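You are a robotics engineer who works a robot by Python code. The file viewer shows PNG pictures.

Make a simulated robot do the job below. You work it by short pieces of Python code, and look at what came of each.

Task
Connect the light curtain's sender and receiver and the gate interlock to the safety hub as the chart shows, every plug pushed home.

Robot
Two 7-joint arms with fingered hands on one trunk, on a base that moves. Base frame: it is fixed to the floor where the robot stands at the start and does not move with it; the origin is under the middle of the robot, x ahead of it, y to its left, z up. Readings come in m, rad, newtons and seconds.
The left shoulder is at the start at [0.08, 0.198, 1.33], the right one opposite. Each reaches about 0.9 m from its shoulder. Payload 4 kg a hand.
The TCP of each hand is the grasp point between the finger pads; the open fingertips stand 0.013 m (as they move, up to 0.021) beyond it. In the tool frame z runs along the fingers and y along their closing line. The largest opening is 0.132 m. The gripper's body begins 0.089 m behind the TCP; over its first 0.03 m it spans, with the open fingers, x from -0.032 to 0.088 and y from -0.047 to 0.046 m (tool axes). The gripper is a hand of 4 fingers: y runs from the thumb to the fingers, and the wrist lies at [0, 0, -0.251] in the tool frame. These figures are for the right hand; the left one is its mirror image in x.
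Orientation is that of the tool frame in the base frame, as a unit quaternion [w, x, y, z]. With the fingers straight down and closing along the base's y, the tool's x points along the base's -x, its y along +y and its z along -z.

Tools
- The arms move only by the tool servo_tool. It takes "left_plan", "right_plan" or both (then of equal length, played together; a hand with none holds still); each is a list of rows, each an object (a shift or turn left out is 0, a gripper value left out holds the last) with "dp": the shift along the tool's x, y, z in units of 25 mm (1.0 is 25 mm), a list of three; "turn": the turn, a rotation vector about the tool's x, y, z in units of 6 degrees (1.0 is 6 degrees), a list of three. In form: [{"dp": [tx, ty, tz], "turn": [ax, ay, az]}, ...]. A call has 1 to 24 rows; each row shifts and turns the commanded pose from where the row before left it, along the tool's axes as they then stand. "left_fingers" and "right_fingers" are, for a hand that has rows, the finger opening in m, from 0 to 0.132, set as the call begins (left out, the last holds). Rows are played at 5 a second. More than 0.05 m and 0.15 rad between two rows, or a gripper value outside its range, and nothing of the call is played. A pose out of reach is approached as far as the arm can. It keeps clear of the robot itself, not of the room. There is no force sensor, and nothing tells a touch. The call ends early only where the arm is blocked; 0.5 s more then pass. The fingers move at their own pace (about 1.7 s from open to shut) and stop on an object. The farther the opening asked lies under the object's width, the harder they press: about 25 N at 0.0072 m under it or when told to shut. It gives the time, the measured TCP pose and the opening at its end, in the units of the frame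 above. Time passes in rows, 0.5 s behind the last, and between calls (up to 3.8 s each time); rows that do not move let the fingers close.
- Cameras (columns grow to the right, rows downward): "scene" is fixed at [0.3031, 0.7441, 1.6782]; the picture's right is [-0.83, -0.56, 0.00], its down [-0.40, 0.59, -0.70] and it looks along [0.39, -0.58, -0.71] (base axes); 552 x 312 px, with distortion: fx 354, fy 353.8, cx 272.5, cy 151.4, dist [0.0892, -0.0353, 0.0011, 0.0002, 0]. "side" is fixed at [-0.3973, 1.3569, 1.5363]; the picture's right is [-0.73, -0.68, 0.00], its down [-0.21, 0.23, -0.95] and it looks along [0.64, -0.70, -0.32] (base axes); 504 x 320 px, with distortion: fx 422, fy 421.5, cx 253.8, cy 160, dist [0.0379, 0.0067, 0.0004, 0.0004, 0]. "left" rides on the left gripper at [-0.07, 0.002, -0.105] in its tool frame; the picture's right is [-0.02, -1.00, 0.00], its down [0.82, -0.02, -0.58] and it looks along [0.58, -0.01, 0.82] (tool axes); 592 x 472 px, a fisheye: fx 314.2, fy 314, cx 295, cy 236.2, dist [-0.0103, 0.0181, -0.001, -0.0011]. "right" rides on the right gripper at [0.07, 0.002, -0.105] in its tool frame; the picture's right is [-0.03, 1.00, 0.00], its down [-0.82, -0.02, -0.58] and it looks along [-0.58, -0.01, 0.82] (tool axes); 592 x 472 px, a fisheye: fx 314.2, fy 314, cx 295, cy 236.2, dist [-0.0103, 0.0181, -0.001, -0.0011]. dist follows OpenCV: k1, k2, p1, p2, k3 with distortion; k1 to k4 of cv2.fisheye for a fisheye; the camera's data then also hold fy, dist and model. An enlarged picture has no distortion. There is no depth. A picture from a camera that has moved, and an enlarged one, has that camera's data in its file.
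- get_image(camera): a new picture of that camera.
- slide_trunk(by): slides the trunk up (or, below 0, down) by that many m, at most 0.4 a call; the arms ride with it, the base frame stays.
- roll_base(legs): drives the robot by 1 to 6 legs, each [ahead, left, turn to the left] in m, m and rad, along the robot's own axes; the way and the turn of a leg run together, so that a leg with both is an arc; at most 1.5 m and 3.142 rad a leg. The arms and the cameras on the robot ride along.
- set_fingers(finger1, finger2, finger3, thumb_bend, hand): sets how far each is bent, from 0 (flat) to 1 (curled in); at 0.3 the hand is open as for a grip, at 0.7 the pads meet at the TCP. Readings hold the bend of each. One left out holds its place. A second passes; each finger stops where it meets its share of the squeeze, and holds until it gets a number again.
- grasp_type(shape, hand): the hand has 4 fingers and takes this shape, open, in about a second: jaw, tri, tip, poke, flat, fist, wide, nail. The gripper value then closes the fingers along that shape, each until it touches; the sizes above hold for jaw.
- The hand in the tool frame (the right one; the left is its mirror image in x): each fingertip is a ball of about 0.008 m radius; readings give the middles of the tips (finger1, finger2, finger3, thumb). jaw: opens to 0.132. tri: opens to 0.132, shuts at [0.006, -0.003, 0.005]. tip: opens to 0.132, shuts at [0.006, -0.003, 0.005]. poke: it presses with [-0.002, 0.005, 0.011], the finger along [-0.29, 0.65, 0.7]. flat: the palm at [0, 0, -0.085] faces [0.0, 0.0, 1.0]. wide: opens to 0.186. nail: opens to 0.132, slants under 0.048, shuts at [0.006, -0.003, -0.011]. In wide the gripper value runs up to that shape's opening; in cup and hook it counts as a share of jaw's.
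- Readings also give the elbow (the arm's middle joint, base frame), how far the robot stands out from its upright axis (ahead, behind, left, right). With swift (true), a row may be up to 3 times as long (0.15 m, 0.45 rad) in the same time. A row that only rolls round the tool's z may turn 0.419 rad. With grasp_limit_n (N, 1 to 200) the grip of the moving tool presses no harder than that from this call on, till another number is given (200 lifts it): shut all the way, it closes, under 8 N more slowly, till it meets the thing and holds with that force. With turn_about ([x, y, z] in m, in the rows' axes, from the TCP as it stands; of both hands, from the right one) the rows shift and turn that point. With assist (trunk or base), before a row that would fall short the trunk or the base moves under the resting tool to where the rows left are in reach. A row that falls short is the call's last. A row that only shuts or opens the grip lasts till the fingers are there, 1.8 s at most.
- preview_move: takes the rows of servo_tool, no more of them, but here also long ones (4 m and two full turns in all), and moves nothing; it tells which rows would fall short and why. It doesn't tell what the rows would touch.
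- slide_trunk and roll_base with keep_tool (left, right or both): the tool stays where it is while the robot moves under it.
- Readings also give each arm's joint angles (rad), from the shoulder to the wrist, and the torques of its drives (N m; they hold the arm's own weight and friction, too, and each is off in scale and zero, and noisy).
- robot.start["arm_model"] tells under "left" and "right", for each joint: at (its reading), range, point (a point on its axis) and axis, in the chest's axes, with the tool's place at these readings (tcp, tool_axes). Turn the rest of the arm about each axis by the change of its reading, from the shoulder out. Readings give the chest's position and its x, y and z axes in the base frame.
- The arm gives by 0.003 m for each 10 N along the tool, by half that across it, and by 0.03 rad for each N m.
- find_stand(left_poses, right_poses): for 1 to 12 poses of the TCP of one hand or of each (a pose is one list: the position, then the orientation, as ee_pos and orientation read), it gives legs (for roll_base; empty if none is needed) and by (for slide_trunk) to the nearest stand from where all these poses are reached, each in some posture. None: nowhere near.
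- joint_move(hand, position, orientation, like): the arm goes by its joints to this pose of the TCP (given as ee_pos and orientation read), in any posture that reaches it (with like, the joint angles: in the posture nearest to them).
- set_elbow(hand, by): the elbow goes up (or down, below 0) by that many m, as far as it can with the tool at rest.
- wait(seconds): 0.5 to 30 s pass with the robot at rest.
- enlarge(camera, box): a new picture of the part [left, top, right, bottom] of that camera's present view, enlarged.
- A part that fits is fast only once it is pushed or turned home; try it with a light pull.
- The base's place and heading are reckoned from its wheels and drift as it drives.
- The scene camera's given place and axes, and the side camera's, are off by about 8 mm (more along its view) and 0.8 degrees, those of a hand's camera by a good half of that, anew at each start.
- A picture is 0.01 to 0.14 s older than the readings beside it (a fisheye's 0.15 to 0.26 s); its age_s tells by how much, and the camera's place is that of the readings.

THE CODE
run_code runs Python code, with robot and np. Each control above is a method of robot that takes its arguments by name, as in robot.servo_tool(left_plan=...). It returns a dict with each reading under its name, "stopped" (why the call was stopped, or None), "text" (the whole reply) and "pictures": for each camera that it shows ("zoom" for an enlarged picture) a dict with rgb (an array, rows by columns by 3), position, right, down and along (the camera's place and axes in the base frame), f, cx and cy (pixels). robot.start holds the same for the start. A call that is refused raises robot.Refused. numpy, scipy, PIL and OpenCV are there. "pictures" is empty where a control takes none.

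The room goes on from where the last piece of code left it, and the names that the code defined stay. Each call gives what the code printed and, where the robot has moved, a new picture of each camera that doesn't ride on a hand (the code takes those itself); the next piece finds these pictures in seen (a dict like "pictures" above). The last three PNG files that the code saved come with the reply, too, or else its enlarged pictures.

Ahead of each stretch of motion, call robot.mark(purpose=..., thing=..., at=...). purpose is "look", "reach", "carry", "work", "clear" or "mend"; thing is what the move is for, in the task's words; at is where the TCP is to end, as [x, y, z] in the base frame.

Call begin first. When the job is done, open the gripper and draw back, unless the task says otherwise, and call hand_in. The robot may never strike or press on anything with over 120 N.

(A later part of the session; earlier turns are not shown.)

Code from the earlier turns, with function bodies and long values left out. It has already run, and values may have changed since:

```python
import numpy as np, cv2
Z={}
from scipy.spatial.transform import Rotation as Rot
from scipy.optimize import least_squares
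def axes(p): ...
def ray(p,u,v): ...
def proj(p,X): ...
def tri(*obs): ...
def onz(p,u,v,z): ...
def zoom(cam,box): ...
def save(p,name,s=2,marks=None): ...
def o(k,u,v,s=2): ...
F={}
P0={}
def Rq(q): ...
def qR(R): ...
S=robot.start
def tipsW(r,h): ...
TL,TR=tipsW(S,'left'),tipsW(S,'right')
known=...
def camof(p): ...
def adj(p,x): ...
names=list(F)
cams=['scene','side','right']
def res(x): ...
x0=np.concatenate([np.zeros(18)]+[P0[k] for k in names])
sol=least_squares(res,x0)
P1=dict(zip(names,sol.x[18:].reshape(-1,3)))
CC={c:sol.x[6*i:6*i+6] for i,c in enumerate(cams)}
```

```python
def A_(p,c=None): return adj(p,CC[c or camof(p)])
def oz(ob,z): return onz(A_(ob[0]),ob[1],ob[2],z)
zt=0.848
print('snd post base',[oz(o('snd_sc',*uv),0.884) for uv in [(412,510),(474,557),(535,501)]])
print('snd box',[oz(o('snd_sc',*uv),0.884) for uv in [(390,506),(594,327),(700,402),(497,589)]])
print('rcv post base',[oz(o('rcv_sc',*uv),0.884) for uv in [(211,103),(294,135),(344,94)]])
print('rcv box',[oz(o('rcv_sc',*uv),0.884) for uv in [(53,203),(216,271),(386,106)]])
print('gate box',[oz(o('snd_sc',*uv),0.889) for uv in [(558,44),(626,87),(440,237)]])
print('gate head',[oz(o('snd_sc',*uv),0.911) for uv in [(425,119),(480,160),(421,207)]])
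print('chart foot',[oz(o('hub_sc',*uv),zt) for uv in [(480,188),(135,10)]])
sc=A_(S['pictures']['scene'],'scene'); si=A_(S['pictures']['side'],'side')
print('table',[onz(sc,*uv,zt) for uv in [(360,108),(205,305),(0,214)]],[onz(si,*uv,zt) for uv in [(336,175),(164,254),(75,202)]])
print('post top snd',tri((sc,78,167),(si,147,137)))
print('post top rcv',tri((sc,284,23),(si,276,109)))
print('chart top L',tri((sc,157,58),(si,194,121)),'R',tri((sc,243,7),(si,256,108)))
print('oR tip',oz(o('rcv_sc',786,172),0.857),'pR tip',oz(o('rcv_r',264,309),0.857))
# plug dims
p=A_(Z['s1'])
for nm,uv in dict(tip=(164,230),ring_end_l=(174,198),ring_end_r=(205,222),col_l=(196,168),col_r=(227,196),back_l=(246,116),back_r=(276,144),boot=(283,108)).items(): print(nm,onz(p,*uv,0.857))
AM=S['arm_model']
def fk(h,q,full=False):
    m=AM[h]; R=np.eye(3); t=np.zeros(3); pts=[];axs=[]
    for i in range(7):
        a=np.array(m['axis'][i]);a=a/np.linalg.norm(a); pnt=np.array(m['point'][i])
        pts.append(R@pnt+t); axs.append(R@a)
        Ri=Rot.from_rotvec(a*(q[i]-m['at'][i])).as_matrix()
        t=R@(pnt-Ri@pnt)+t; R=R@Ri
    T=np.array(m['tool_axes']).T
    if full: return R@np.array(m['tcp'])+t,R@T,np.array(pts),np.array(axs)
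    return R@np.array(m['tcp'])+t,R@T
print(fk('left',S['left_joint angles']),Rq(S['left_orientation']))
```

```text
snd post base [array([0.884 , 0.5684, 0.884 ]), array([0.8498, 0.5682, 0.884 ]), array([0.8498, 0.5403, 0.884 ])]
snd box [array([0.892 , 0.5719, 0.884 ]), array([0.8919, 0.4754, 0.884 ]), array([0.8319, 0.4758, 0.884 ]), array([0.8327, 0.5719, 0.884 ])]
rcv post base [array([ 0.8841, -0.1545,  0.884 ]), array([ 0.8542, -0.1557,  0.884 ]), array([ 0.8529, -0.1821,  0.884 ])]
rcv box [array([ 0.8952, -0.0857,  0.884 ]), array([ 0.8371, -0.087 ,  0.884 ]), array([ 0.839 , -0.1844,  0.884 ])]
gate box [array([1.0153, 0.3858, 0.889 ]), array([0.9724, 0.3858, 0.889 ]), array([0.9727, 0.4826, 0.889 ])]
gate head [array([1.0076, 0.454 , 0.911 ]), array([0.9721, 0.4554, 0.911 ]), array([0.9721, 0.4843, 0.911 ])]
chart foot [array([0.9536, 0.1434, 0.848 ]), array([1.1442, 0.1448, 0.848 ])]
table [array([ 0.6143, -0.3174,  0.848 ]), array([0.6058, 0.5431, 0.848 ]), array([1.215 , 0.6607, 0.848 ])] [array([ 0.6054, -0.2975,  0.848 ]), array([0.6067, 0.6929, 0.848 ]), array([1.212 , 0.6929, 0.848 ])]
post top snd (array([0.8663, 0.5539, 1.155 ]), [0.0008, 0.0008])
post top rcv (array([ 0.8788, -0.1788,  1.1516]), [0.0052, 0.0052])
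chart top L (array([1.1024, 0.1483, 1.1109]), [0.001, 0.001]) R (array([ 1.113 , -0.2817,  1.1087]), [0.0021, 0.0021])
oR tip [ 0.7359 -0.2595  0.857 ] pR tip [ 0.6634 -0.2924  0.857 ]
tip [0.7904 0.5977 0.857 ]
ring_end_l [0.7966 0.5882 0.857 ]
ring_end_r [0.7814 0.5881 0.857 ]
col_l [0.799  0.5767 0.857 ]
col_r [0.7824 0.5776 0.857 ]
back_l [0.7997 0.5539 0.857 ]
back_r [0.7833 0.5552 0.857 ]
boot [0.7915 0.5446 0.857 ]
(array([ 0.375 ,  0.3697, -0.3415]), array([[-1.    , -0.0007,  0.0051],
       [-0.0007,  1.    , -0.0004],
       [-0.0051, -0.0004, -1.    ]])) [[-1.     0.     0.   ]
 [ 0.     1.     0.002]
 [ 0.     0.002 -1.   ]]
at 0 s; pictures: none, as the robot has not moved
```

```python
def ik_step(h,q,p,R,n=30,qm=None):
    rg=np.array(AM[h]['range']); q=np.array(q,float); mid=rg.mean(1); half=(rg[:,1]-rg[:,0])/2
    for it in range(n):
        pe,Re,pts,axs=fk(h,q,True)
        e=np.concatenate([p-pe,0.25*Rot.from_matrix(R@Re.T).as_rotvec()])
        J=np.vstack([np.cross(axs,pe-pts).T,0.25*axs.T])
        Ji=J.T@np.linalg.inv(J@J.T+1e-4*np.eye(6))
        g=-0.1*((q-mid)/half)**3
        dq=Ji@e+(np.eye(7)-Ji@J)@g
        m=np.abs(dq).max()
        if m>0.3: dq*=0.3/m
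        q=np.clip(q+dq,rg[:,0],rg[:,1])
        if np.linalg.norm(e)<2e-4 and it>2: break
    pe,Re=fk(h,q)
    return q,np.linalg.norm(p-pe)+0.25*np.linalg.norm(Rot.from_matrix(R@Re.T).as_rotvec())
def Rtool(z,a,sx):
    z=np.array(z,float);z/=np.linalg.norm(z); xa=np.array(a)-np.dot(a,z)*z; xa/=np.linalg.norm(xa); x=sx*xa
    return np.stack([x,np.cross(z,x),z],1)
def Rpick(a,alpha,sx):
    a=np.array(a,float); al=np.radians(alpha); return Rtool(a*np.sin(al)+np.array([0,0,-np.cos(al)]),a,sx)
def Rins(az,alpha,sx):
    th=np.radians(90-alpha); az=np.radians(az); return Rtool([np.cos(az)*np.sin(th),np.sin(az)*np.sin(th),-np.cos(th)],[0,0,-1.],sx)
from scipy.spatial.transform import Slerp
def interp(p0,R0,p1,R1,n):
    sl=Slerp([0,1],Rot.from_matrix([R0,R1])); return [(p0+(p1-p0)*t,sl(t).as_matrix()) for t in np.linspace(0,1,n+1)[1:]]
G=dict(gR=([0.805,-0.01,0.857],-1),gL=([0.791,0.567,0.857],1),oR=([0.735,-0.227,0.857],-1),oL=([0.719,0.348,0.857],1),pR=([0.662,-0.26,0.857],-1),pL=([0.659,0.315,0.857],1))
seq=[('gR','C',0),('gL','SND',20),('oR','RCV',-20),('oL','E',0),('pR','A',0),('pL','GATE',0)]
def sim(h,chest,alpha,sx,seq=seq,verbose=True):
    q=np.array(S[h+'_joint angles']); p,R=fk(h,q); out=[]
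    for g,s,az in seq:
        for nm,pp,RR in ((g,np.array(G[g][0]),Rpick([0,G[g][1],0],alpha,sx)),(s,P1[s]+[0,0,0.02],Rins(az,alpha,sx))):
            worst=0
            for pi,Ri in interp(p,R,pp-chest,RR,15):
                q,e=ik_step(h,q,pi,Ri,12); worst=max(worst,e)
            p,R=pp-chest,RR
            pts=fk(h,q,True)[2]+chest
            if verbose: print(nm,np.round(q,2),round(worst,3),round(e,3),'elb',np.round(pts[3],2),'wr',np.round(pts[5],2))
for h,ch in (('left',[0.27,0.0,1.33]),('right',[0.27,0.33,1.33])):
    for alpha,opt in ((45,1),(25,2)):
        sx=(-1 if h=='left' else 1)*(1 if opt==1 else -1)
        print(h,alpha,opt); sim(h,np.array(ch),alpha,sx)
```

```text
left 45 1
gR [-0.07  0.06  0.73  0.79  1.37 -1.85  0.64] 0.0 0.0 elb [0.5  0.19 1.07] wr [0.8  0.17 1.03]
C [-0.01 -0.29  0.69  1.48  0.35 -1.29 -1.2 ] 0.0 0.0 elb [0.4  0.2  1.03] wr [0.7  0.19 1.09]
gL [ 0.41  0.24  0.47  0.88 -0.28 -1.55 -3.  ] 0.0 0.0 elb [0.51 0.27 1.06] wr [0.79 0.39 1.03]
SND [ 0.59 -0.08  0.72  1.15  0.53 -1.21 -1.52] 0.0 0.0 elb [0.44 0.26 1.05] wr [0.7  0.43 1.08]
oR [-0.57  0.04  0.81  0.69  1.1  -1.37  0.79] 0.0 0.0 elb [0.48 0.11 1.08] wr [ 0.73 -0.05  1.03]
RCV [-0.61 -0.03  0.69  1.13  0.12 -1.21 -0.94] 0.0 0.0 elb [0.45 0.13 1.05] wr [ 0.7  -0.05  1.08]
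oL [-0.08 -0.33  0.9   1.07 -0.09 -2.06 -2.44] 0.0 0.0 elb [0.41 0.19 1.05] wr [0.72 0.17 1.03]
E [-0.27 -0.33  0.86  1.3   0.13 -1.26 -0.92] 0.0 0.0 elb [0.41 0.18 1.04] wr [0.7  0.1  1.09]
pR [-0.73 -0.14  0.88  0.85  1.   -1.29  0.94] 0.0 0.0 elb [0.43 0.12 1.06] wr [ 0.66 -0.08  1.03]
A [ 0.24 -0.26  0.68  1.45  0.56 -1.31 -1.46] 0.0 0.0 elb [0.4  0.21 1.03] wr [0.7  0.29 1.09]
pL [-0.19 -0.47  0.8   1.37  0.02 -2.25 -2.28] 0.0 0.0 elb [0.36 0.2  1.03] wr [0.66 0.14 1.03]
GATE [ 0.43  0.35  0.51  0.81  0.67 -1.14 -1.79] 0.0 0.0 elb [0.54 0.28 1.09] wr [0.82 0.41 1.09]
left 25 2
gR [-0.24  0.03  1.47  0.03  0.85 -1.55  3.  ] 0.271 0.271 elb [0.52 0.16 1.19] wr [0.81 0.08 1.14]
C [-0.02 -0.54  0.81  1.35  0.12 -0.57  1.75] 0.227 0.0 elb [0.34 0.2  1.03] wr [0.65 0.19 1.02]
gL [ 0.53  0.32  0.59  0.73  0.14 -1.71  0.  ] 0.0 0.0 elb [0.53 0.3  1.1 ] wr [0.79 0.46 1.08]
SND [ 0.63 -0.25  0.74  1.12  0.66 -0.63  1.17] 0.0 0.0 elb [0.4  0.24 1.04] wr [0.65 0.42 1.01]
oR [-0.73  0.25  1.29  0.03  0.61 -1.31  3.  ] 0.412 0.412 elb [0.5  0.06 1.2 ] wr [ 0.73 -0.15  1.16]
RCV [-0.64 -0.19  0.65  1.16 -0.34 -0.65  2.31] 0.371 0.0 elb [0.41 0.15 1.03] wr [ 0.65 -0.03  1.01]
oL [ 0.12 -0.36  0.97  1.16  0.29 -2.12  0.53] 0.0 0.0 elb [0.42 0.21 1.06] wr [0.72 0.24 1.08]
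E [-0.31 -0.36  0.56  1.48 -0.3  -0.73  2.3 ] 0.0 0.0 elb [0.36 0.2  1.02] wr [0.65 0.1  1.02]
pR [-0.89  0.08  1.46  0.03  0.55 -1.28  3.  ] 0.442 0.442 elb [0.46 0.06 1.19] wr [ 0.65 -0.18  1.16]
A [ 0.28 -0.44  0.7   1.4   0.65 -0.68  1.22] 0.4 0.0 elb [0.35 0.2  1.03] wr [0.65 0.29 1.02]
pL [ 0.03 -0.54  0.91  1.46  0.35 -2.24  0.66] 0.0 0.0 elb [0.35 0.2  1.04] wr [0.66 0.21 1.08]
GATE [ 0.47  0.19  0.49  0.86  0.98 -0.71  0.85] 0.0 0.0 elb [0.5  0.27 1.06] wr [0.77 0.41 1.02]
right 45 1
gR [-0.08  0.13  0.53  0.97  1.67  2.05 -0.67] 0.0 0.0 elb [0.5  0.14 1.05] wr [0.81 0.17 1.03]
C [-0.17 -0.1   0.34  1.7   2.62  1.38  1.35] 0.0 0.0 elb [0.41 0.14 1.01] wr [0.7  0.19 1.09]
gL [-0.5   0.58 -0.04  1.15  2.86  1.61  3.  ] 0.256 0.256 elb [0.53 0.23 1.06] wr [0.8  0.38 1.07]
SND [-0.71  0.27  0.23  1.32  2.5   1.29  1.61] 0.212 0.0 elb [0.47 0.24 1.04] wr [0.7  0.43 1.08]
oR [ 0.44 -0.    0.57  1.09  1.95  1.6  -0.86] 0.0 0.0 elb [0.46 0.08 1.04] wr [ 0.74 -0.05  1.03]
RCV [0.47 0.03 0.31 1.55 2.86 1.32 1.07] 0.003 0.003 elb [0.43 0.09 1.02] wr [ 0.7  -0.05  1.08]
oL [-0.08  0.07  0.03  1.73  2.86  2.11  2.67] 0.173 0.173 elb [0.41 0.14 1.  ] wr [0.72 0.16 1.05]
E [ 0.09 -0.04  0.22  1.78  2.81  1.39  1.08] 0.12 0.0 elb [0.4  0.13 1.  ] wr [0.7  0.1  1.09]
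pR [ 0.6  -0.07  0.39  1.43  2.03  1.55 -1.03] 0.0 0.0 elb [0.41 0.09 1.01] wr [ 0.66 -0.08  1.03]
A [-0.41  0.04  0.22  1.68  2.42  1.44  1.57] 0.0 0.0 elb [0.43 0.17 1.01] wr [0.7  0.29 1.09]
pL [ 0.01 -0.11  0.05  1.91  2.86  2.22  2.55] 0.148 0.148 elb [0.35 0.13 0.99] wr [0.66 0.13 1.04]
GATE [-0.54  0.65  0.08  0.94  2.38  1.18  1.9 ] 0.109 0.0 elb [0.55 0.26 1.09] wr [0.82 0.41 1.09]
right 25 2
gR [0.08 0.28 0.21 1.36 1.9  2.23 2.15] 0.0 0.0 elb [0.5  0.12 1.04] wr [0.8  0.1  1.08]
C [-0.17 -0.07 -0.09  1.91  2.72  0.71  3.  ] 0.45 0.45 elb [0.34 0.13 0.99] wr [0.65 0.18 1.01]
gL [-0.64  0.7   0.    0.95  2.86  1.67  0.11] 0.78 0.064 elb [0.54 0.28 1.1 ] wr [0.79 0.46 1.09]
SND [-0.75  0.08  0.3   1.28  2.32  0.76 -1.07] 0.017 0.0 elb [0.43 0.21 1.02] wr [0.65 0.42 1.01]
oR [ 0.62  0.    1.51  0.03  2.45  1.37 -3.  ] 0.364 0.364 elb [0.49 0.03 1.19] wr [ 0.73 -0.14  1.15]
RCV [ 0.49 -0.05  0.12  1.68  2.86  0.73 -1.99] 0.321 0.12 elb [0.38 0.11 1.  ] wr [ 0.65 -0.03  1.02]
oL [-0.28  0.    0.32  1.59  2.79  2.21 -0.38] 0.032 0.0 elb [0.43 0.16 1.01] wr [0.72 0.24 1.08]
E [ 0.1  -0.22  0.2   1.77  2.86  0.73 -1.93] 0.098 0.098 elb [0.34 0.13 1.  ] wr [0.65 0.1  1.02]
pR [ 0.77 -0.21  1.66  0.03  2.49  1.29 -3.  ] 0.356 0.356 elb [0.45 0.04 1.18] wr [ 0.66 -0.17  1.12]
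A [-0.47 -0.17  0.31  1.59  2.27  0.87 -1.08] 0.335 0.0 elb [0.37 0.15 1.  ] wr [0.65 0.29 1.02]
pL [-0.24 -0.26  0.44  1.75  2.76  2.27 -0.45] 0.0 0.0 elb [0.37 0.14 1.01] wr [0.66 0.21 1.08]
GATE [-0.59  0.46  0.16  0.91  2.03  0.8  -0.73] 0.0 0.0 elb [0.51 0.24 1.06] wr [0.77 0.41 1.02]
at 0 s; pictures: none, as the robot has not moved
```

```python
def show(r,h='left'):
    print('t',r['t'],'stopped',r['stopped'])
    for k in ('ee_pos','orientation','width','bend','fingertips','joint angles','joint torques'): print(' ',k,r[h+'_'+k])
    print('  base',r['robot x, y, heading'],'chest',r['chest position'])
robot.mark(purpose='reach',thing='green lead, right plug',at=[0.64,0.368,0.987])
r=robot.roll_base(legs=[[0.26,0,0]]); show(r)
r=robot.grasp_type(shape='tip',hand='left'); show(r); print(r['text'])
L=robot.get_image(camera='left')['pictures']['left']; save(L,'l.png')
```

```text
t 2.7 stopped None
  ee_pos [0.6411, 0.3662, 0.9876]
  orientation [-0.003, 0.001, 1.0, 0.001]
  width 0.1318
  bend [0.3, 0.3, 0.3, 0.3]
  fingertips [[-0.0184, 0.0742, 0.0048], [0.0177, 0.0741, 0.0049], [0.0177, -0.0742, 0.0047], [-0.0182, -0.0734, 0.0054]]
  joint angles [0.522, -0.682, 1.665, 1.049, 1.189, -2.745, 2.236]
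  joint torques [0.79, 9.1, 10.92, 6.81, 0.05, -0.01, -0.14]
  base [0.2583, -0.002, -0.005] chest [0.2642, -0.0025, 1.3292]
t 3.6 stopped None
  ee_pos [0.6388, 0.3674, 0.9868]
  orientation [-0.002, 0.001, 1.0, 0.001]
  width 0.1318
  bend [0.3, 0.3, 0.3, 0.3]
  fingertips [[-0.0184, 0.0742, 0.0048], [0.0177, 0.0741, 0.0049], [0.0177, -0.0742, 0.0047], [-0.0182, -0.0734, 0.0054]]
  joint angles [0.524, -0.684, 1.665, 1.049, 1.189, -2.745, 2.236]
  joint torques [0.38, 9.19, 10.71, 6.97, -0.06, -0.02, -0.13]
  base [0.2582, -0.002, -0.005] chest [0.2636, -0.0024, 1.3302]
t: 3.6
left_ee_pos: [0.6388, 0.3674, 0.9868]
left_orientation: [-0.002, 0.001, 1.0, 0.001]
left_width: 0.1318
left_shape: tip
left_bend: [0.3, 0.3, 0.3, 0.3]
left_fingertips: [[-0.0184, 0.0742, 0.0048], [0.0177, 0.0741, 0.0049], [0.0177, -0.0742, 0.0047], [-0.0182, -0.0734, 0.0054]]
left_joint angles: [0.524, -0.684, 1.665, 1.049, 1.189, -2.745, 2.236]
left_joint torques: [0.38, 9.19, 10.71, 6.97, -0.06, -0.02, -0.13]
left_elbow: [0.3882, 0.2231, 1.1349]
right_ee_pos: [0.8912, -0.4766, 0.9864]
right_orientation: [-0.001, 0.0, 1.0, 0.001]
right_width: 0.1315
right_shape: jaw
right_bend: [0.3, 0.3, 0.3, 0.3]
right_fingertips: [[0.0178, 0.0736, 0.0055], [-0.0186, 0.0746, 0.0056], [-0.0177, -0.074, 0.0061], [0.0184, -0.0741, 0.0049]]
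right_joint angles: [0.466, 1.122, -0.129, 0.838, 2.293, 2.311, 0.257]
right_joint torques: [-0.15, 20.38, 13.0, 5.82, 0.07, -0.13, 0.07]
right_elbow: [0.6163, -0.3409, 1.1975]
trunk travel left (down, up): [-0.74, 0.1]
robot x, y, heading: [0.2582, -0.002, -0.005]
stands out: [0.688, 0.275, 0.452, 0.558]
chest position: [0.2636, -0.0024, 1.3302]
chest axes: [[1.0, -0.0016, -0.0024], [0.0016, 1.0, 0.0006], [0.0024, -0.0006, 1.0]]
at 4 s; pictures: scene, side, l.png
```

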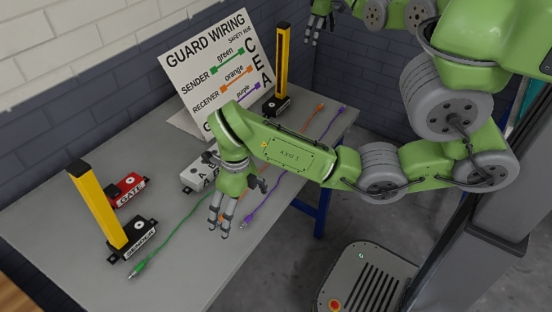

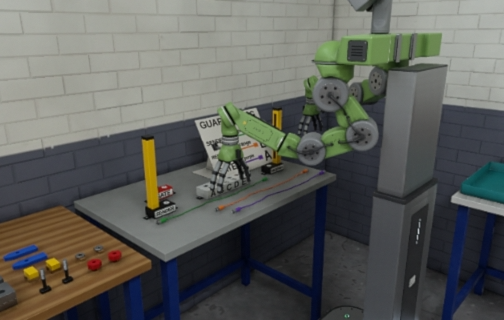

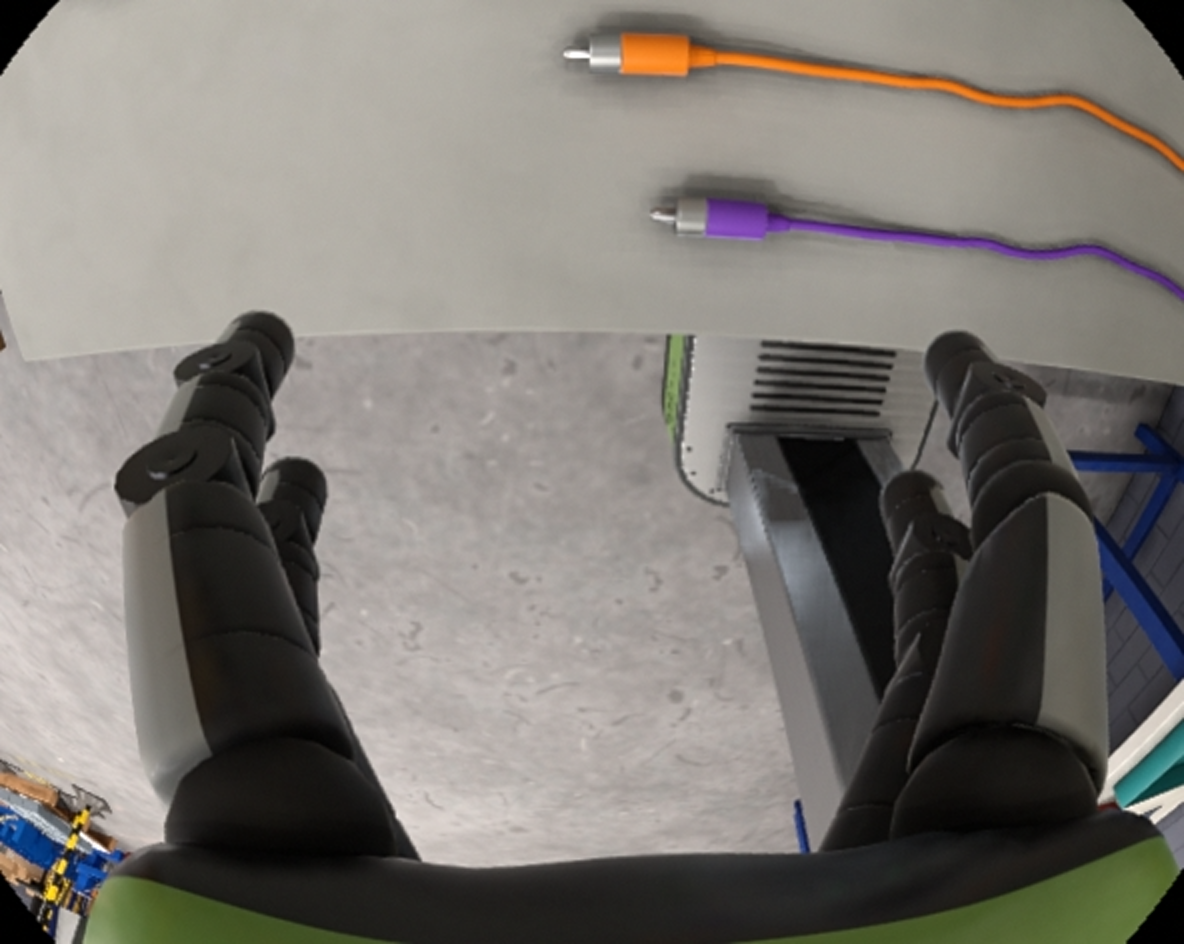

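```python
H='left'
LOG=[]
def pose(r,h='left'): return np.array(r[h+'_ee_pos']),Rq(r[h+'_orientation'])
def snap(name,box=None,cam='left'):
    rr=robot.get_image(camera=cam) if box is None else robot.enlarge(camera=cam,box=[float(b) for b in box])
    p=rr['pictures'][cam if box is None else 'zoom']; p['cam']=cam; p['tcp']=pose(rr) if 'left_ee_pos' in rr else pose(LAST); Z[name]=p
    return p
LAST=r
rr=robot.get_image(camera='left'); print(rr.keys())
p=snap('v0_full')
p=snap('v0_plugs',[275,5,415,125]); save(p,'a.png'); print({k:v for k,v in p.items() if k!='rgb'})
def rows_from(p0,R0,poses):
    rows=[]
    for p1,R1 in poses:
        rows.append({'dp':[float(x) for x in R0.T@(p1-p0)/0.025],'turn':[float(x) for x in Rot.from_matrix(R0.T@R1).as_rotvec()/np.radians(6)]})
        p0,R0=p1,R1
    return rows
def path(p0,R0,wps,step=0.035,ang=0.12,ease=True,smooth=0.0):
    # wps: list of (p,R); flowing path, eased at both ends
    P=[np.array(p0)]+[np.array(w[0],float) for w in wps]; Rs=[R0]+[w[1] for w in wps]
    d=[max(np.linalg.norm(P[i+1]-P[i])/step,np.linalg.norm(Rot.from_matrix(Rs[i].T@Rs[i+1]).as_rotvec())/ang,1e-3) for i in range(len(wps))]
    s=np.concatenate([[0],np.cumsum(d)]); T=s[-1]
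    if ease and T>2.5:
        n=int(np.ceil(T+1.4)); w=np.ones(n); w[0]=0.55; w[-1]=0.35; w[-2]=min(w[-2],0.75)
    else:
        n=max(1,int(np.ceil(T))); w=np.ones(n)
    u=np.cumsum(w)/w.sum()*T; u[-1]=T
    sl=Slerp(s,Rot.from_matrix(Rs))
    out=[(np.array([np.interp(t,s,[q[k] for q in P]) for k in range(3)]),sl(min(t,T)).as_matrix()) for t in u]
    return out
p0,R0=pose(LAST)
Rg=Rpick([0,-1,0],45,-1); print(Rg)
pg=np.array([0.805,-0.005,0.857])
pre=pg+np.array([0,0.02,0.09])
ps=path(p0,R0,[(pre,Rg)]); print(len(ps))
pv=robot.preview_move(left_plan=rows_from(p0,R0,ps)); print(pv['text'])
```

```text
dict_keys(['stopped', 'text', 'taken', 'pictures'])
{'position': array([0.7095, 0.3673, 1.091 ]), 'right': array([ 0.0232, -0.9997, -0.0022]), 'down': array([-0.8149, -0.0202,  0.5793]), 'along': array([-0.5792, -0.0116, -0.8151]), 'f': 991.0, 'cx': 86.0, 'cy': 959.3, 'age_s': 0.186, 'cam': 'left', 'tcp': (array([0.6388, 0.3674, 0.9868]), array([[-1.   ,  0.002, -0.004],
       [ 0.002,  1.   ,  0.002],
       [ 0.004,  0.002, -1.   ]]))}
[[-0.      1.      0.    ]
 [ 0.7071  0.     -0.7071]
 [-0.7071  0.     -0.7071]]
16
every row is in reach
left fingertips at the last pose, as now bent (base frame): [[0.88, -0.001, 0.958], [0.88, 0.024, 0.932], [0.732, 0.024, 0.932], [0.732, -0.002, 0.957]]
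at 4 s; pictures: scene, side, a.png
```

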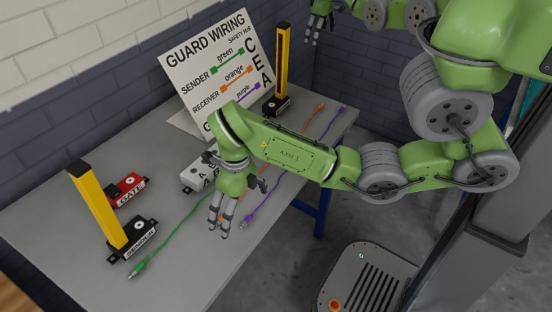

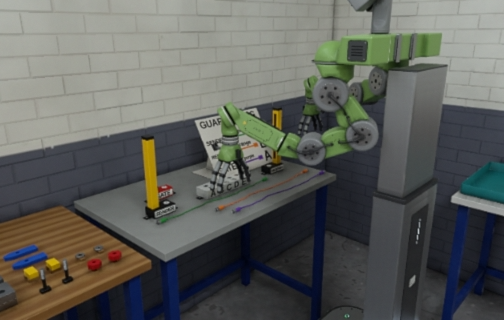

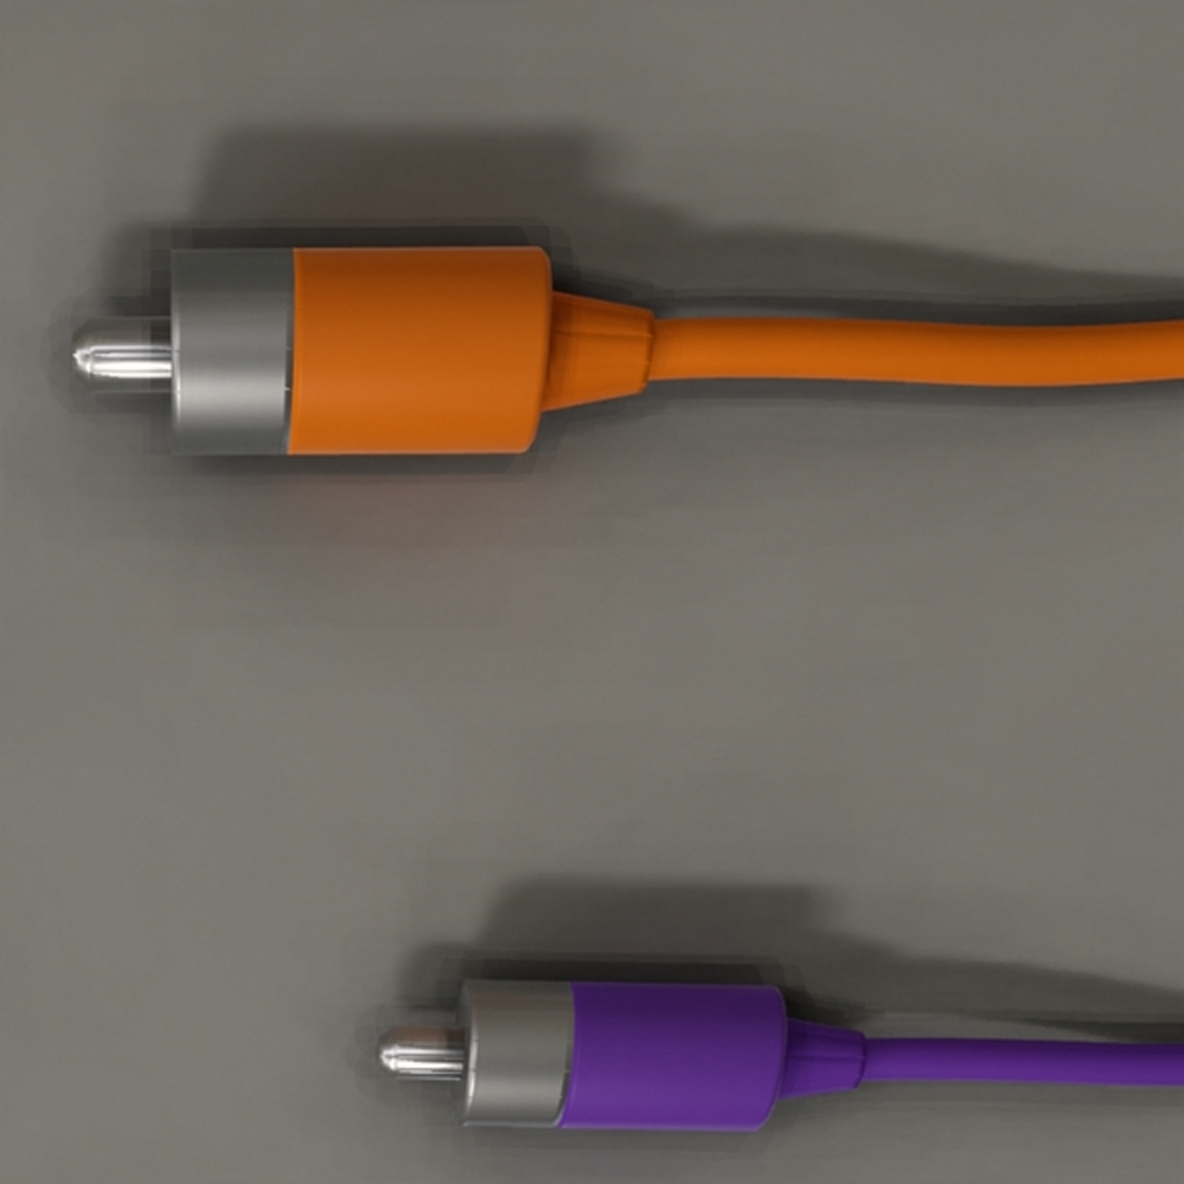

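```python
CMD=pose(LAST)
def play(ps,fingers=None,start=None,**kw):
    global LAST,CMD
    p0,R0=start if start is not None else CMD
    rows=rows_from(p0,R0,ps)
    if fingers is not None: kw['left_fingers']=float(fingers)
    r=robot.servo_tool(left_plan=rows,**kw); LAST=r; CMD=(ps[-1][0].copy(),ps[-1][1].copy())
    p,R=pose(r)
    print('t',r['t'],'stopped',r['stopped'],'pos',p,'err mm',np.round((p-CMD[0])*1e3,1),'rot err deg',np.round(np.degrees(Rot.from_matrix(R@CMD[1].T).as_rotvec()),2),'w',r['left_width'])
    print('   q',r['left_joint angles'],'tau',r['left_joint torques'],'chest',r['chest position'])
    LOG.append((CMD,r))
    return r
robot.mark(purpose='reach',thing='green lead, right plug',at=pre.tolist())
r=play(ps,fingers=0.04); print(r['text'])
p=snap('v1_full'); save(p,'a.png')
```

```text
t 8.1 stopped None pos [0.8063 0.0144 0.9488] err mm [ 1.3 -0.6  1.8] rot err deg [ 0.21 -0.01  0.18] w 0.0397
   q [-0.003, 0.038, 0.834, 0.967, 1.566, -2.182, 0.96] tau [0.36, 18.92, 11.22, 6.58, 0.73, 0.44, -0.09] chest [0.2648, -0.0029, 1.3315]
t: 8.1
left_ee_pos: [0.8063, 0.0144, 0.9488]
left_orientation: [0.27, 0.653, 0.655, -0.269]
left_width: 0.0397
left_shape: tip
left_bend: [0.58, 0.58, 0.58, 0.58]
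left_fingertips: [[-0.0187, 0.0281, 0.0048], [0.0179, 0.0282, 0.0047], [0.0176, -0.0273, 0.0053], [-0.018, -0.0284, 0.0057]]
left_joint angles: [-0.003, 0.038, 0.834, 0.967, 1.566, -2.182, 0.96]
left_joint torques: [0.36, 18.92, 11.22, 6.58, 0.73, 0.44, -0.09]
left_elbow: [0.4999, 0.1955, 1.0846]
right_ee_pos: [0.8915, -0.4771, 0.9861]
right_orientation: [-0.001, 0.0, 1.0, 0.001]
right_width: 0.1315
right_shape: jaw
right_bend: [0.3, 0.3, 0.3, 0.3]
right_fingertips: [[0.0178, 0.0736, 0.0055], [-0.0186, 0.0746, 0.0056], [-0.0177, -0.074, 0.0061], [0.0184, -0.0741, 0.0049]]
right_joint angles: [0.468, 1.107, -0.103, 0.827, 2.293, 2.313, 0.255]
right_joint torques: [-0.71, 20.92, 11.96, 5.63, 0.1, 0.01, 0.16]
right_elbow: [0.6154, -0.3398, 1.1932]
left joints allow a turn about the tool's z of: [4.189, -2.269]
trunk travel left (down, up): [-0.74, 0.1]
robot x, y, heading: [0.2582, -0.002, -0.005]
stands out: [0.688, 0.275, 0.275, 0.558]
chest position: [0.2648, -0.0029, 1.3315]
chest axes: [[1.0, -0.0016, -0.0031], [0.0016, 1.0, 0.001], [0.0031, -0.001, 1.0]]
at 8 s; pictures: scene, side, a.png
```

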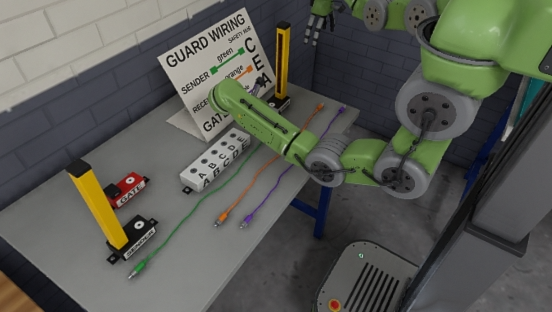

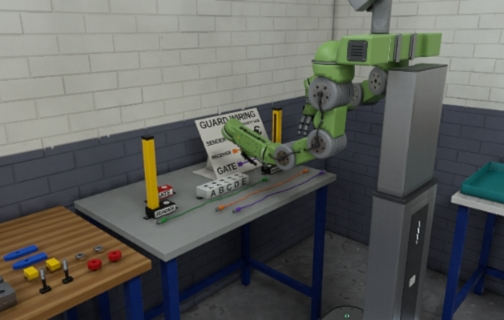

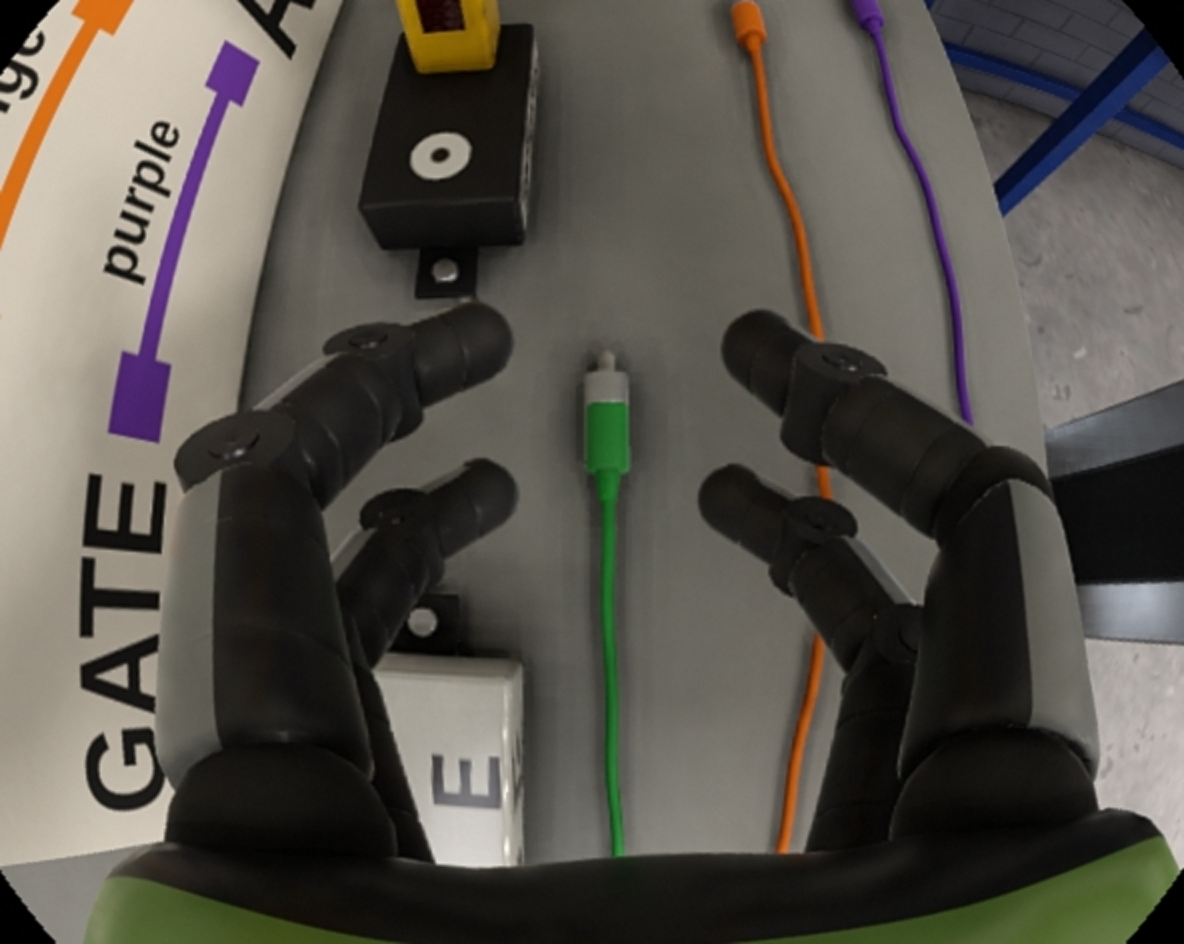

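```python
p=snap('v1_plug',[264,165,344,265]); save(p,'a.png')
p=snap('v1_rcv',[170,10,280,160]); save(p,'b.png')
p=snap('v1_fing',[70,130,280,400]); save(p,'c.png')
pf=Z['v1_full']; pt,Rt=pf['tcp']
print('cam in tool',Rt.T@(pf['position']-pt),axes(pf)@Rt)
def in_tool_x(p,u,v,x):
    pt,Rt=p['tcp']; o_,d=ray(p,u,v); o_=Rt.T@(o_-pt); d=Rt.T@d; return o_+d*(x-o_[0])/d[0]
for nm,uv,x in [('tip1',(476,339),-0.018),('tipT',(760,347),-0.018),('tip2',(486,492),0.018),('tip3',(731,498),0.018),('dip',(365,340),-0.027),('pip',(232,447),-0.028),('pip_out',(176,465),-0.028),('dip2',(400,514),0.009),('dipT',(838,360),-0.027),('base',(280,790),-0.024)]:
    print(nm,in_tool_x(pf,(uv[0]+.5)/2-.5,(uv[1]+.5)/2-.5,x))
```

```text
cam in tool [-0.0696  0.0017 -0.1057] [[-0.0245 -0.9997  0.0003]
 [ 0.8163 -0.0201 -0.5773]
 [ 0.5771 -0.0139  0.8165]]
tip1 [-0.018   0.0245  0.015 ]
tipT [-0.018  -0.0357  0.0151]
tip2 [0.018  0.0239 0.0097]
tip3 [ 0.018  -0.0334  0.0091]
dip [-0.027   0.041  -0.0057]
pip [-0.028   0.0489 -0.0425]
pip_out [-0.028  0.056 -0.047]
dip2 [ 0.009   0.0383 -0.0103]
dipT [-0.027  -0.043  -0.0094]
base [-0.024   0.0256 -0.0863]
at 8 s; pictures: a.png, b.png, c.png
```

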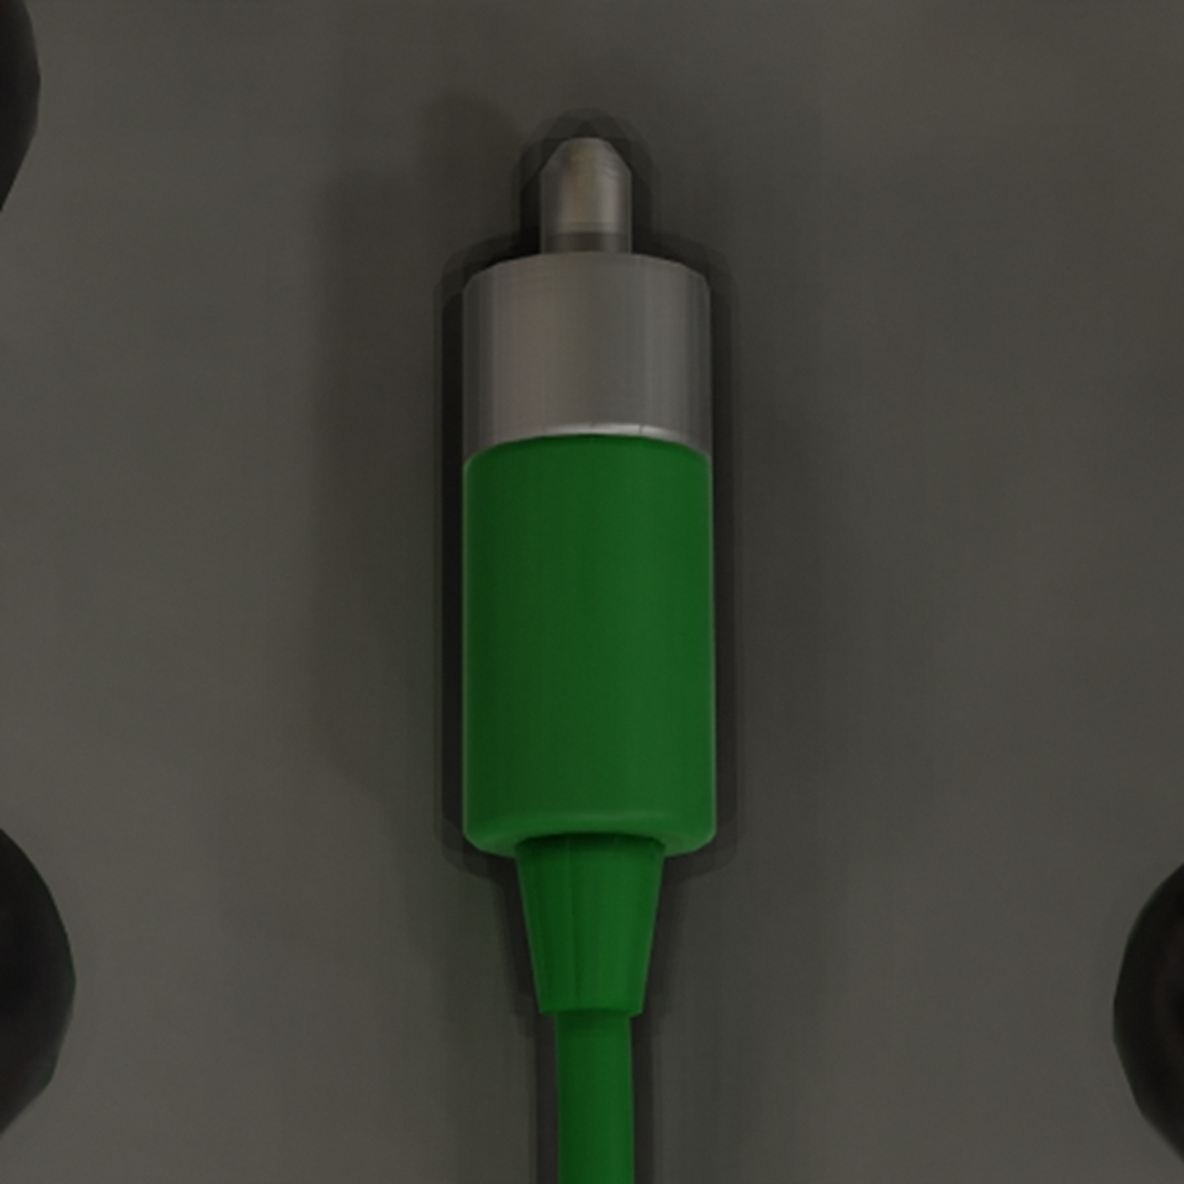

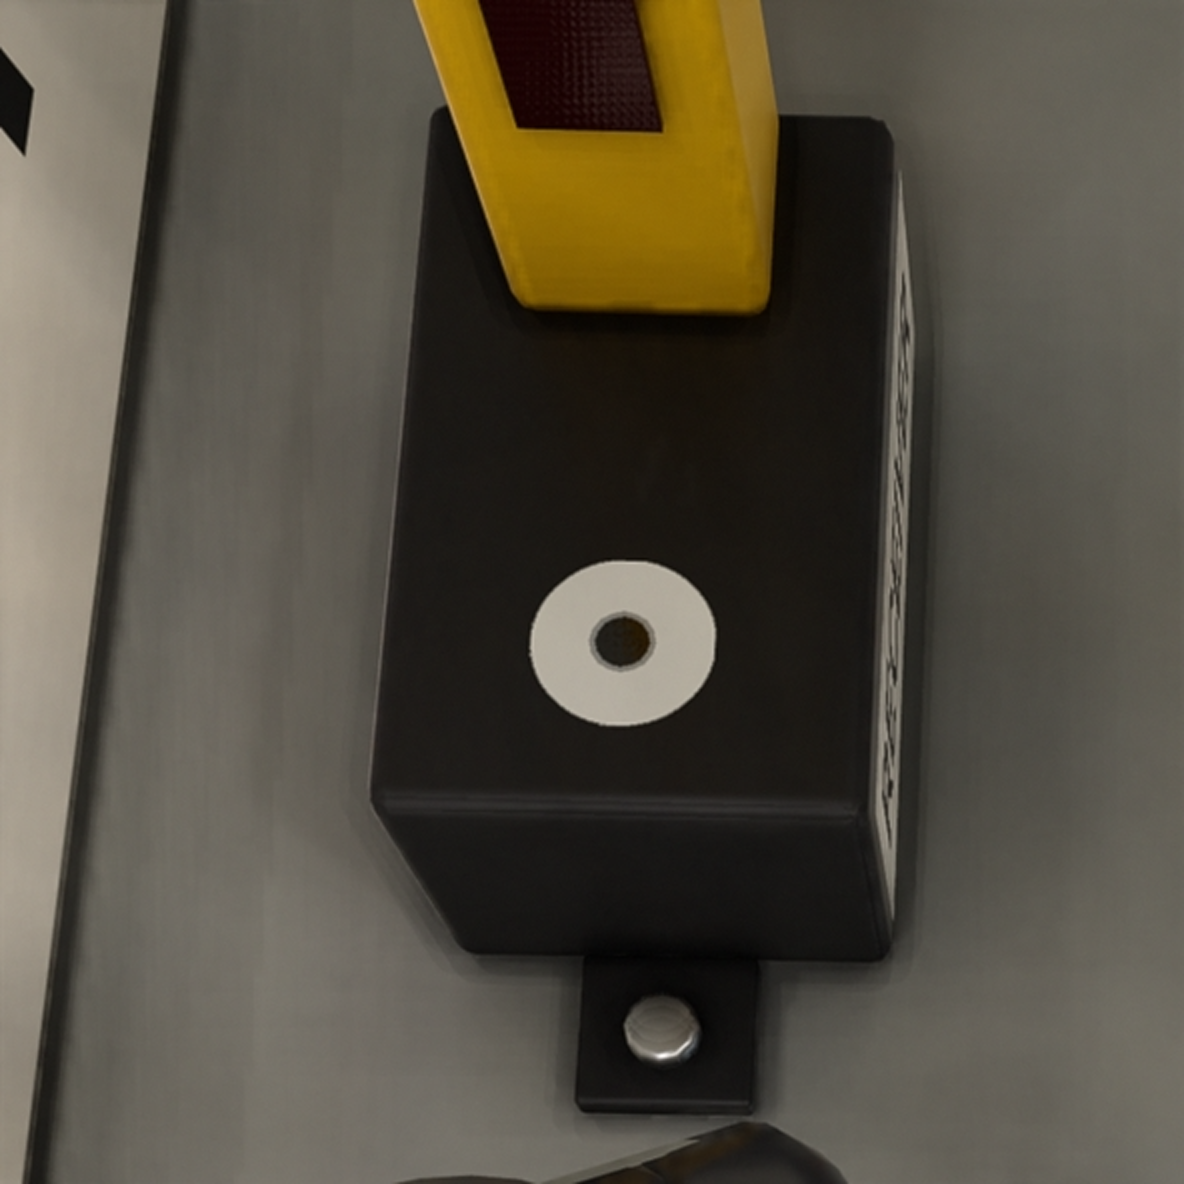

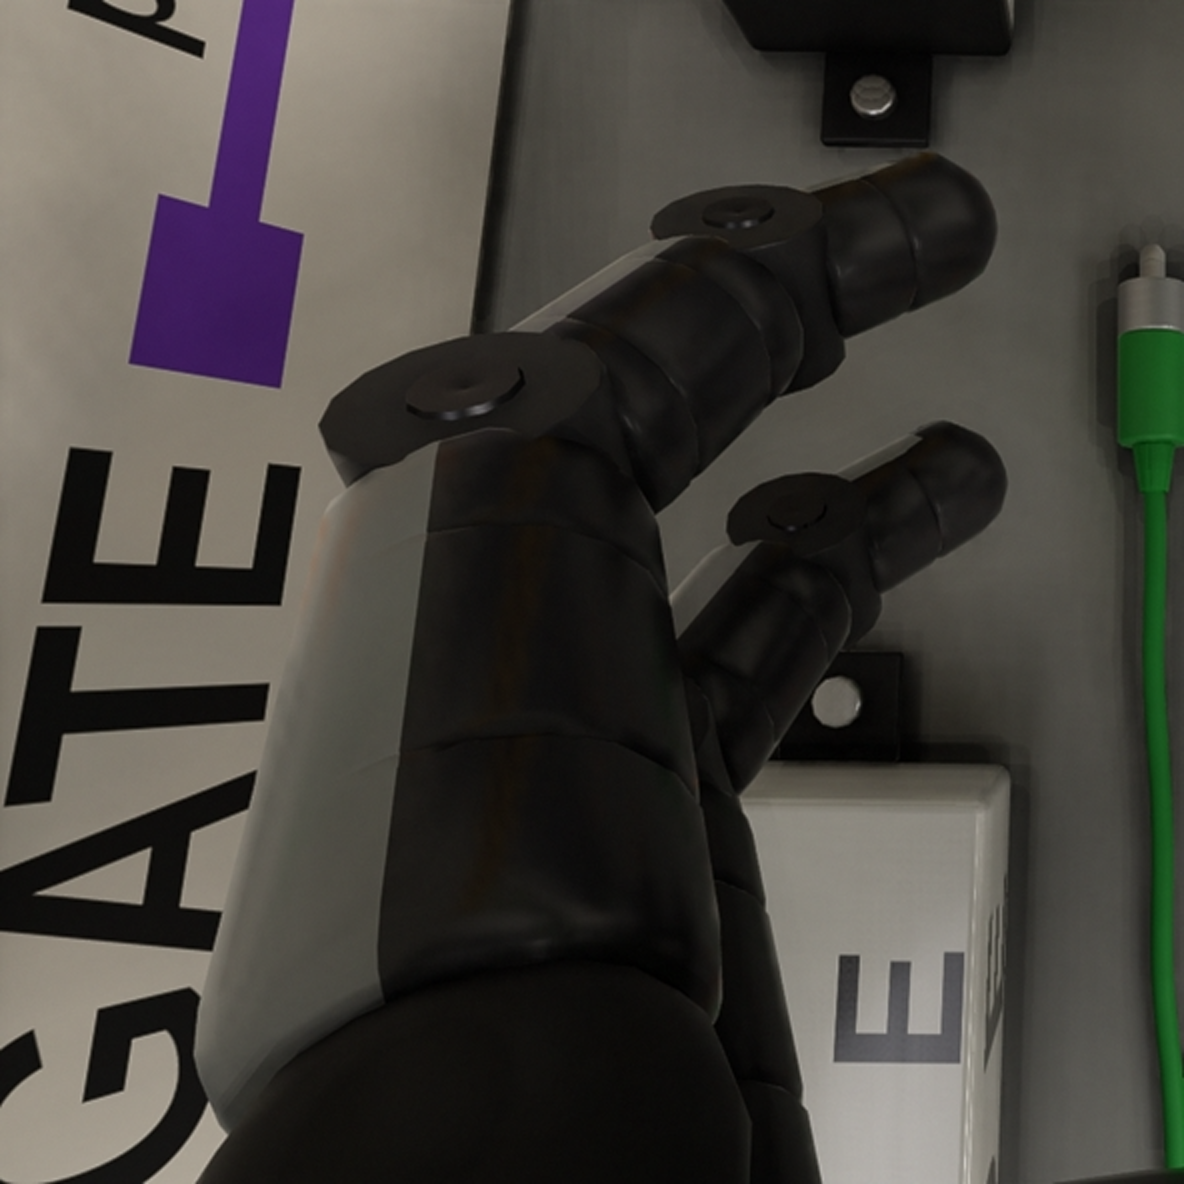

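```python
from scipy.ndimage import map_coordinates, gaussian_filter
def edge_along(p,pts,nrm,w=8,sig=0.8,sign=0,chan=None):
    im=p.get('_f')
    if im is None: im=p['_f']=gaussian_filter(p['rgb'].astype(float),(0.7,0.7,0))
    ts=np.arange(-w,w+.01,0.25); out=[];st=[]
    for q,n in zip(pts,nrm):
        n=n/np.linalg.norm(n); tg=np.array([-n[1],n[0]]); prof=0
        for k in (-1,0,1):
            xy=q[None]+ts[:,None]*n[None]+k*tg
            prof=prof+np.stack([map_coordinates(im[...,c],[xy[:,1],xy[:,0]],order=1,mode='nearest') for c in range(3)],1)/3
        g=np.gradient(prof,axis=0)*4
        if chan is not None: m=sign*(g@np.array(chan)) if sign else np.abs(g@np.array(chan))
        elif sign: m=sign*g.mean(1)
        else: m=np.linalg.norm(g,axis=1)/1.7
        m=gaussian_filter(m,2); i=int(np.argmax(m[2:-2]))+2
        den=m[i-1]-2*m[i]+m[i+1]; dt=0.5*(m[i-1]-m[i+1])/den if den<0 else 0
        out.append(q+(ts[i]+np.clip(dt,-1,1)*0.25)*n); st.append(m[i])
    return np.array(out),np.array(st)
def raysc(p,uv):
    # unit rays in the camera frame
    uv=np.atleast_2d(np.array(uv,float)); f=p['f'];fy=p.get('fy',f)
    K=np.array([[f,0,p['cx']],[0,fy,p['cy']],[0,0,1.]]); m=p.get('model')
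    if m=='fisheye': x=cv2.fisheye.undistortPoints(uv[None],K,np.array(p['dist'],float))[0]
    elif m=='radial': x=cv2.undistortPoints(uv[:,None],K,np.array(p['dist'],float))[:,0]
    else: x=(uv-[p['cx'],p['cy']])/[f,fy]
    d=np.c_[x,np.ones(len(x))]; return d/np.linalg.norm(d,axis=1)[:,None]
def arc(p,c,r,a0,a1,n=16,w=6,sign=1):
    a=np.radians(np.linspace(a0,a1,n)); N=np.c_[np.cos(a),np.sin(a)]
    return edge_along(p,np.array(c)+r*N,N,w=w,sign=sign)
def cone(d):
    s=np.linalg.lstsq(d,np.ones(len(d)),rcond=None)[0]; c=s/np.linalg.norm(s); return c,np.arccos(1/np.linalg.norm(s))
p=snap('v1_tips',[215,135,405,285]); save(p,'a.png')
print(p['f'],p['cx'],p['cy'])
save(Z['v0_full'],'b.png')
```

```text
910.7 246.0 380.4
at 8 s; pictures: a.png, b.png
```

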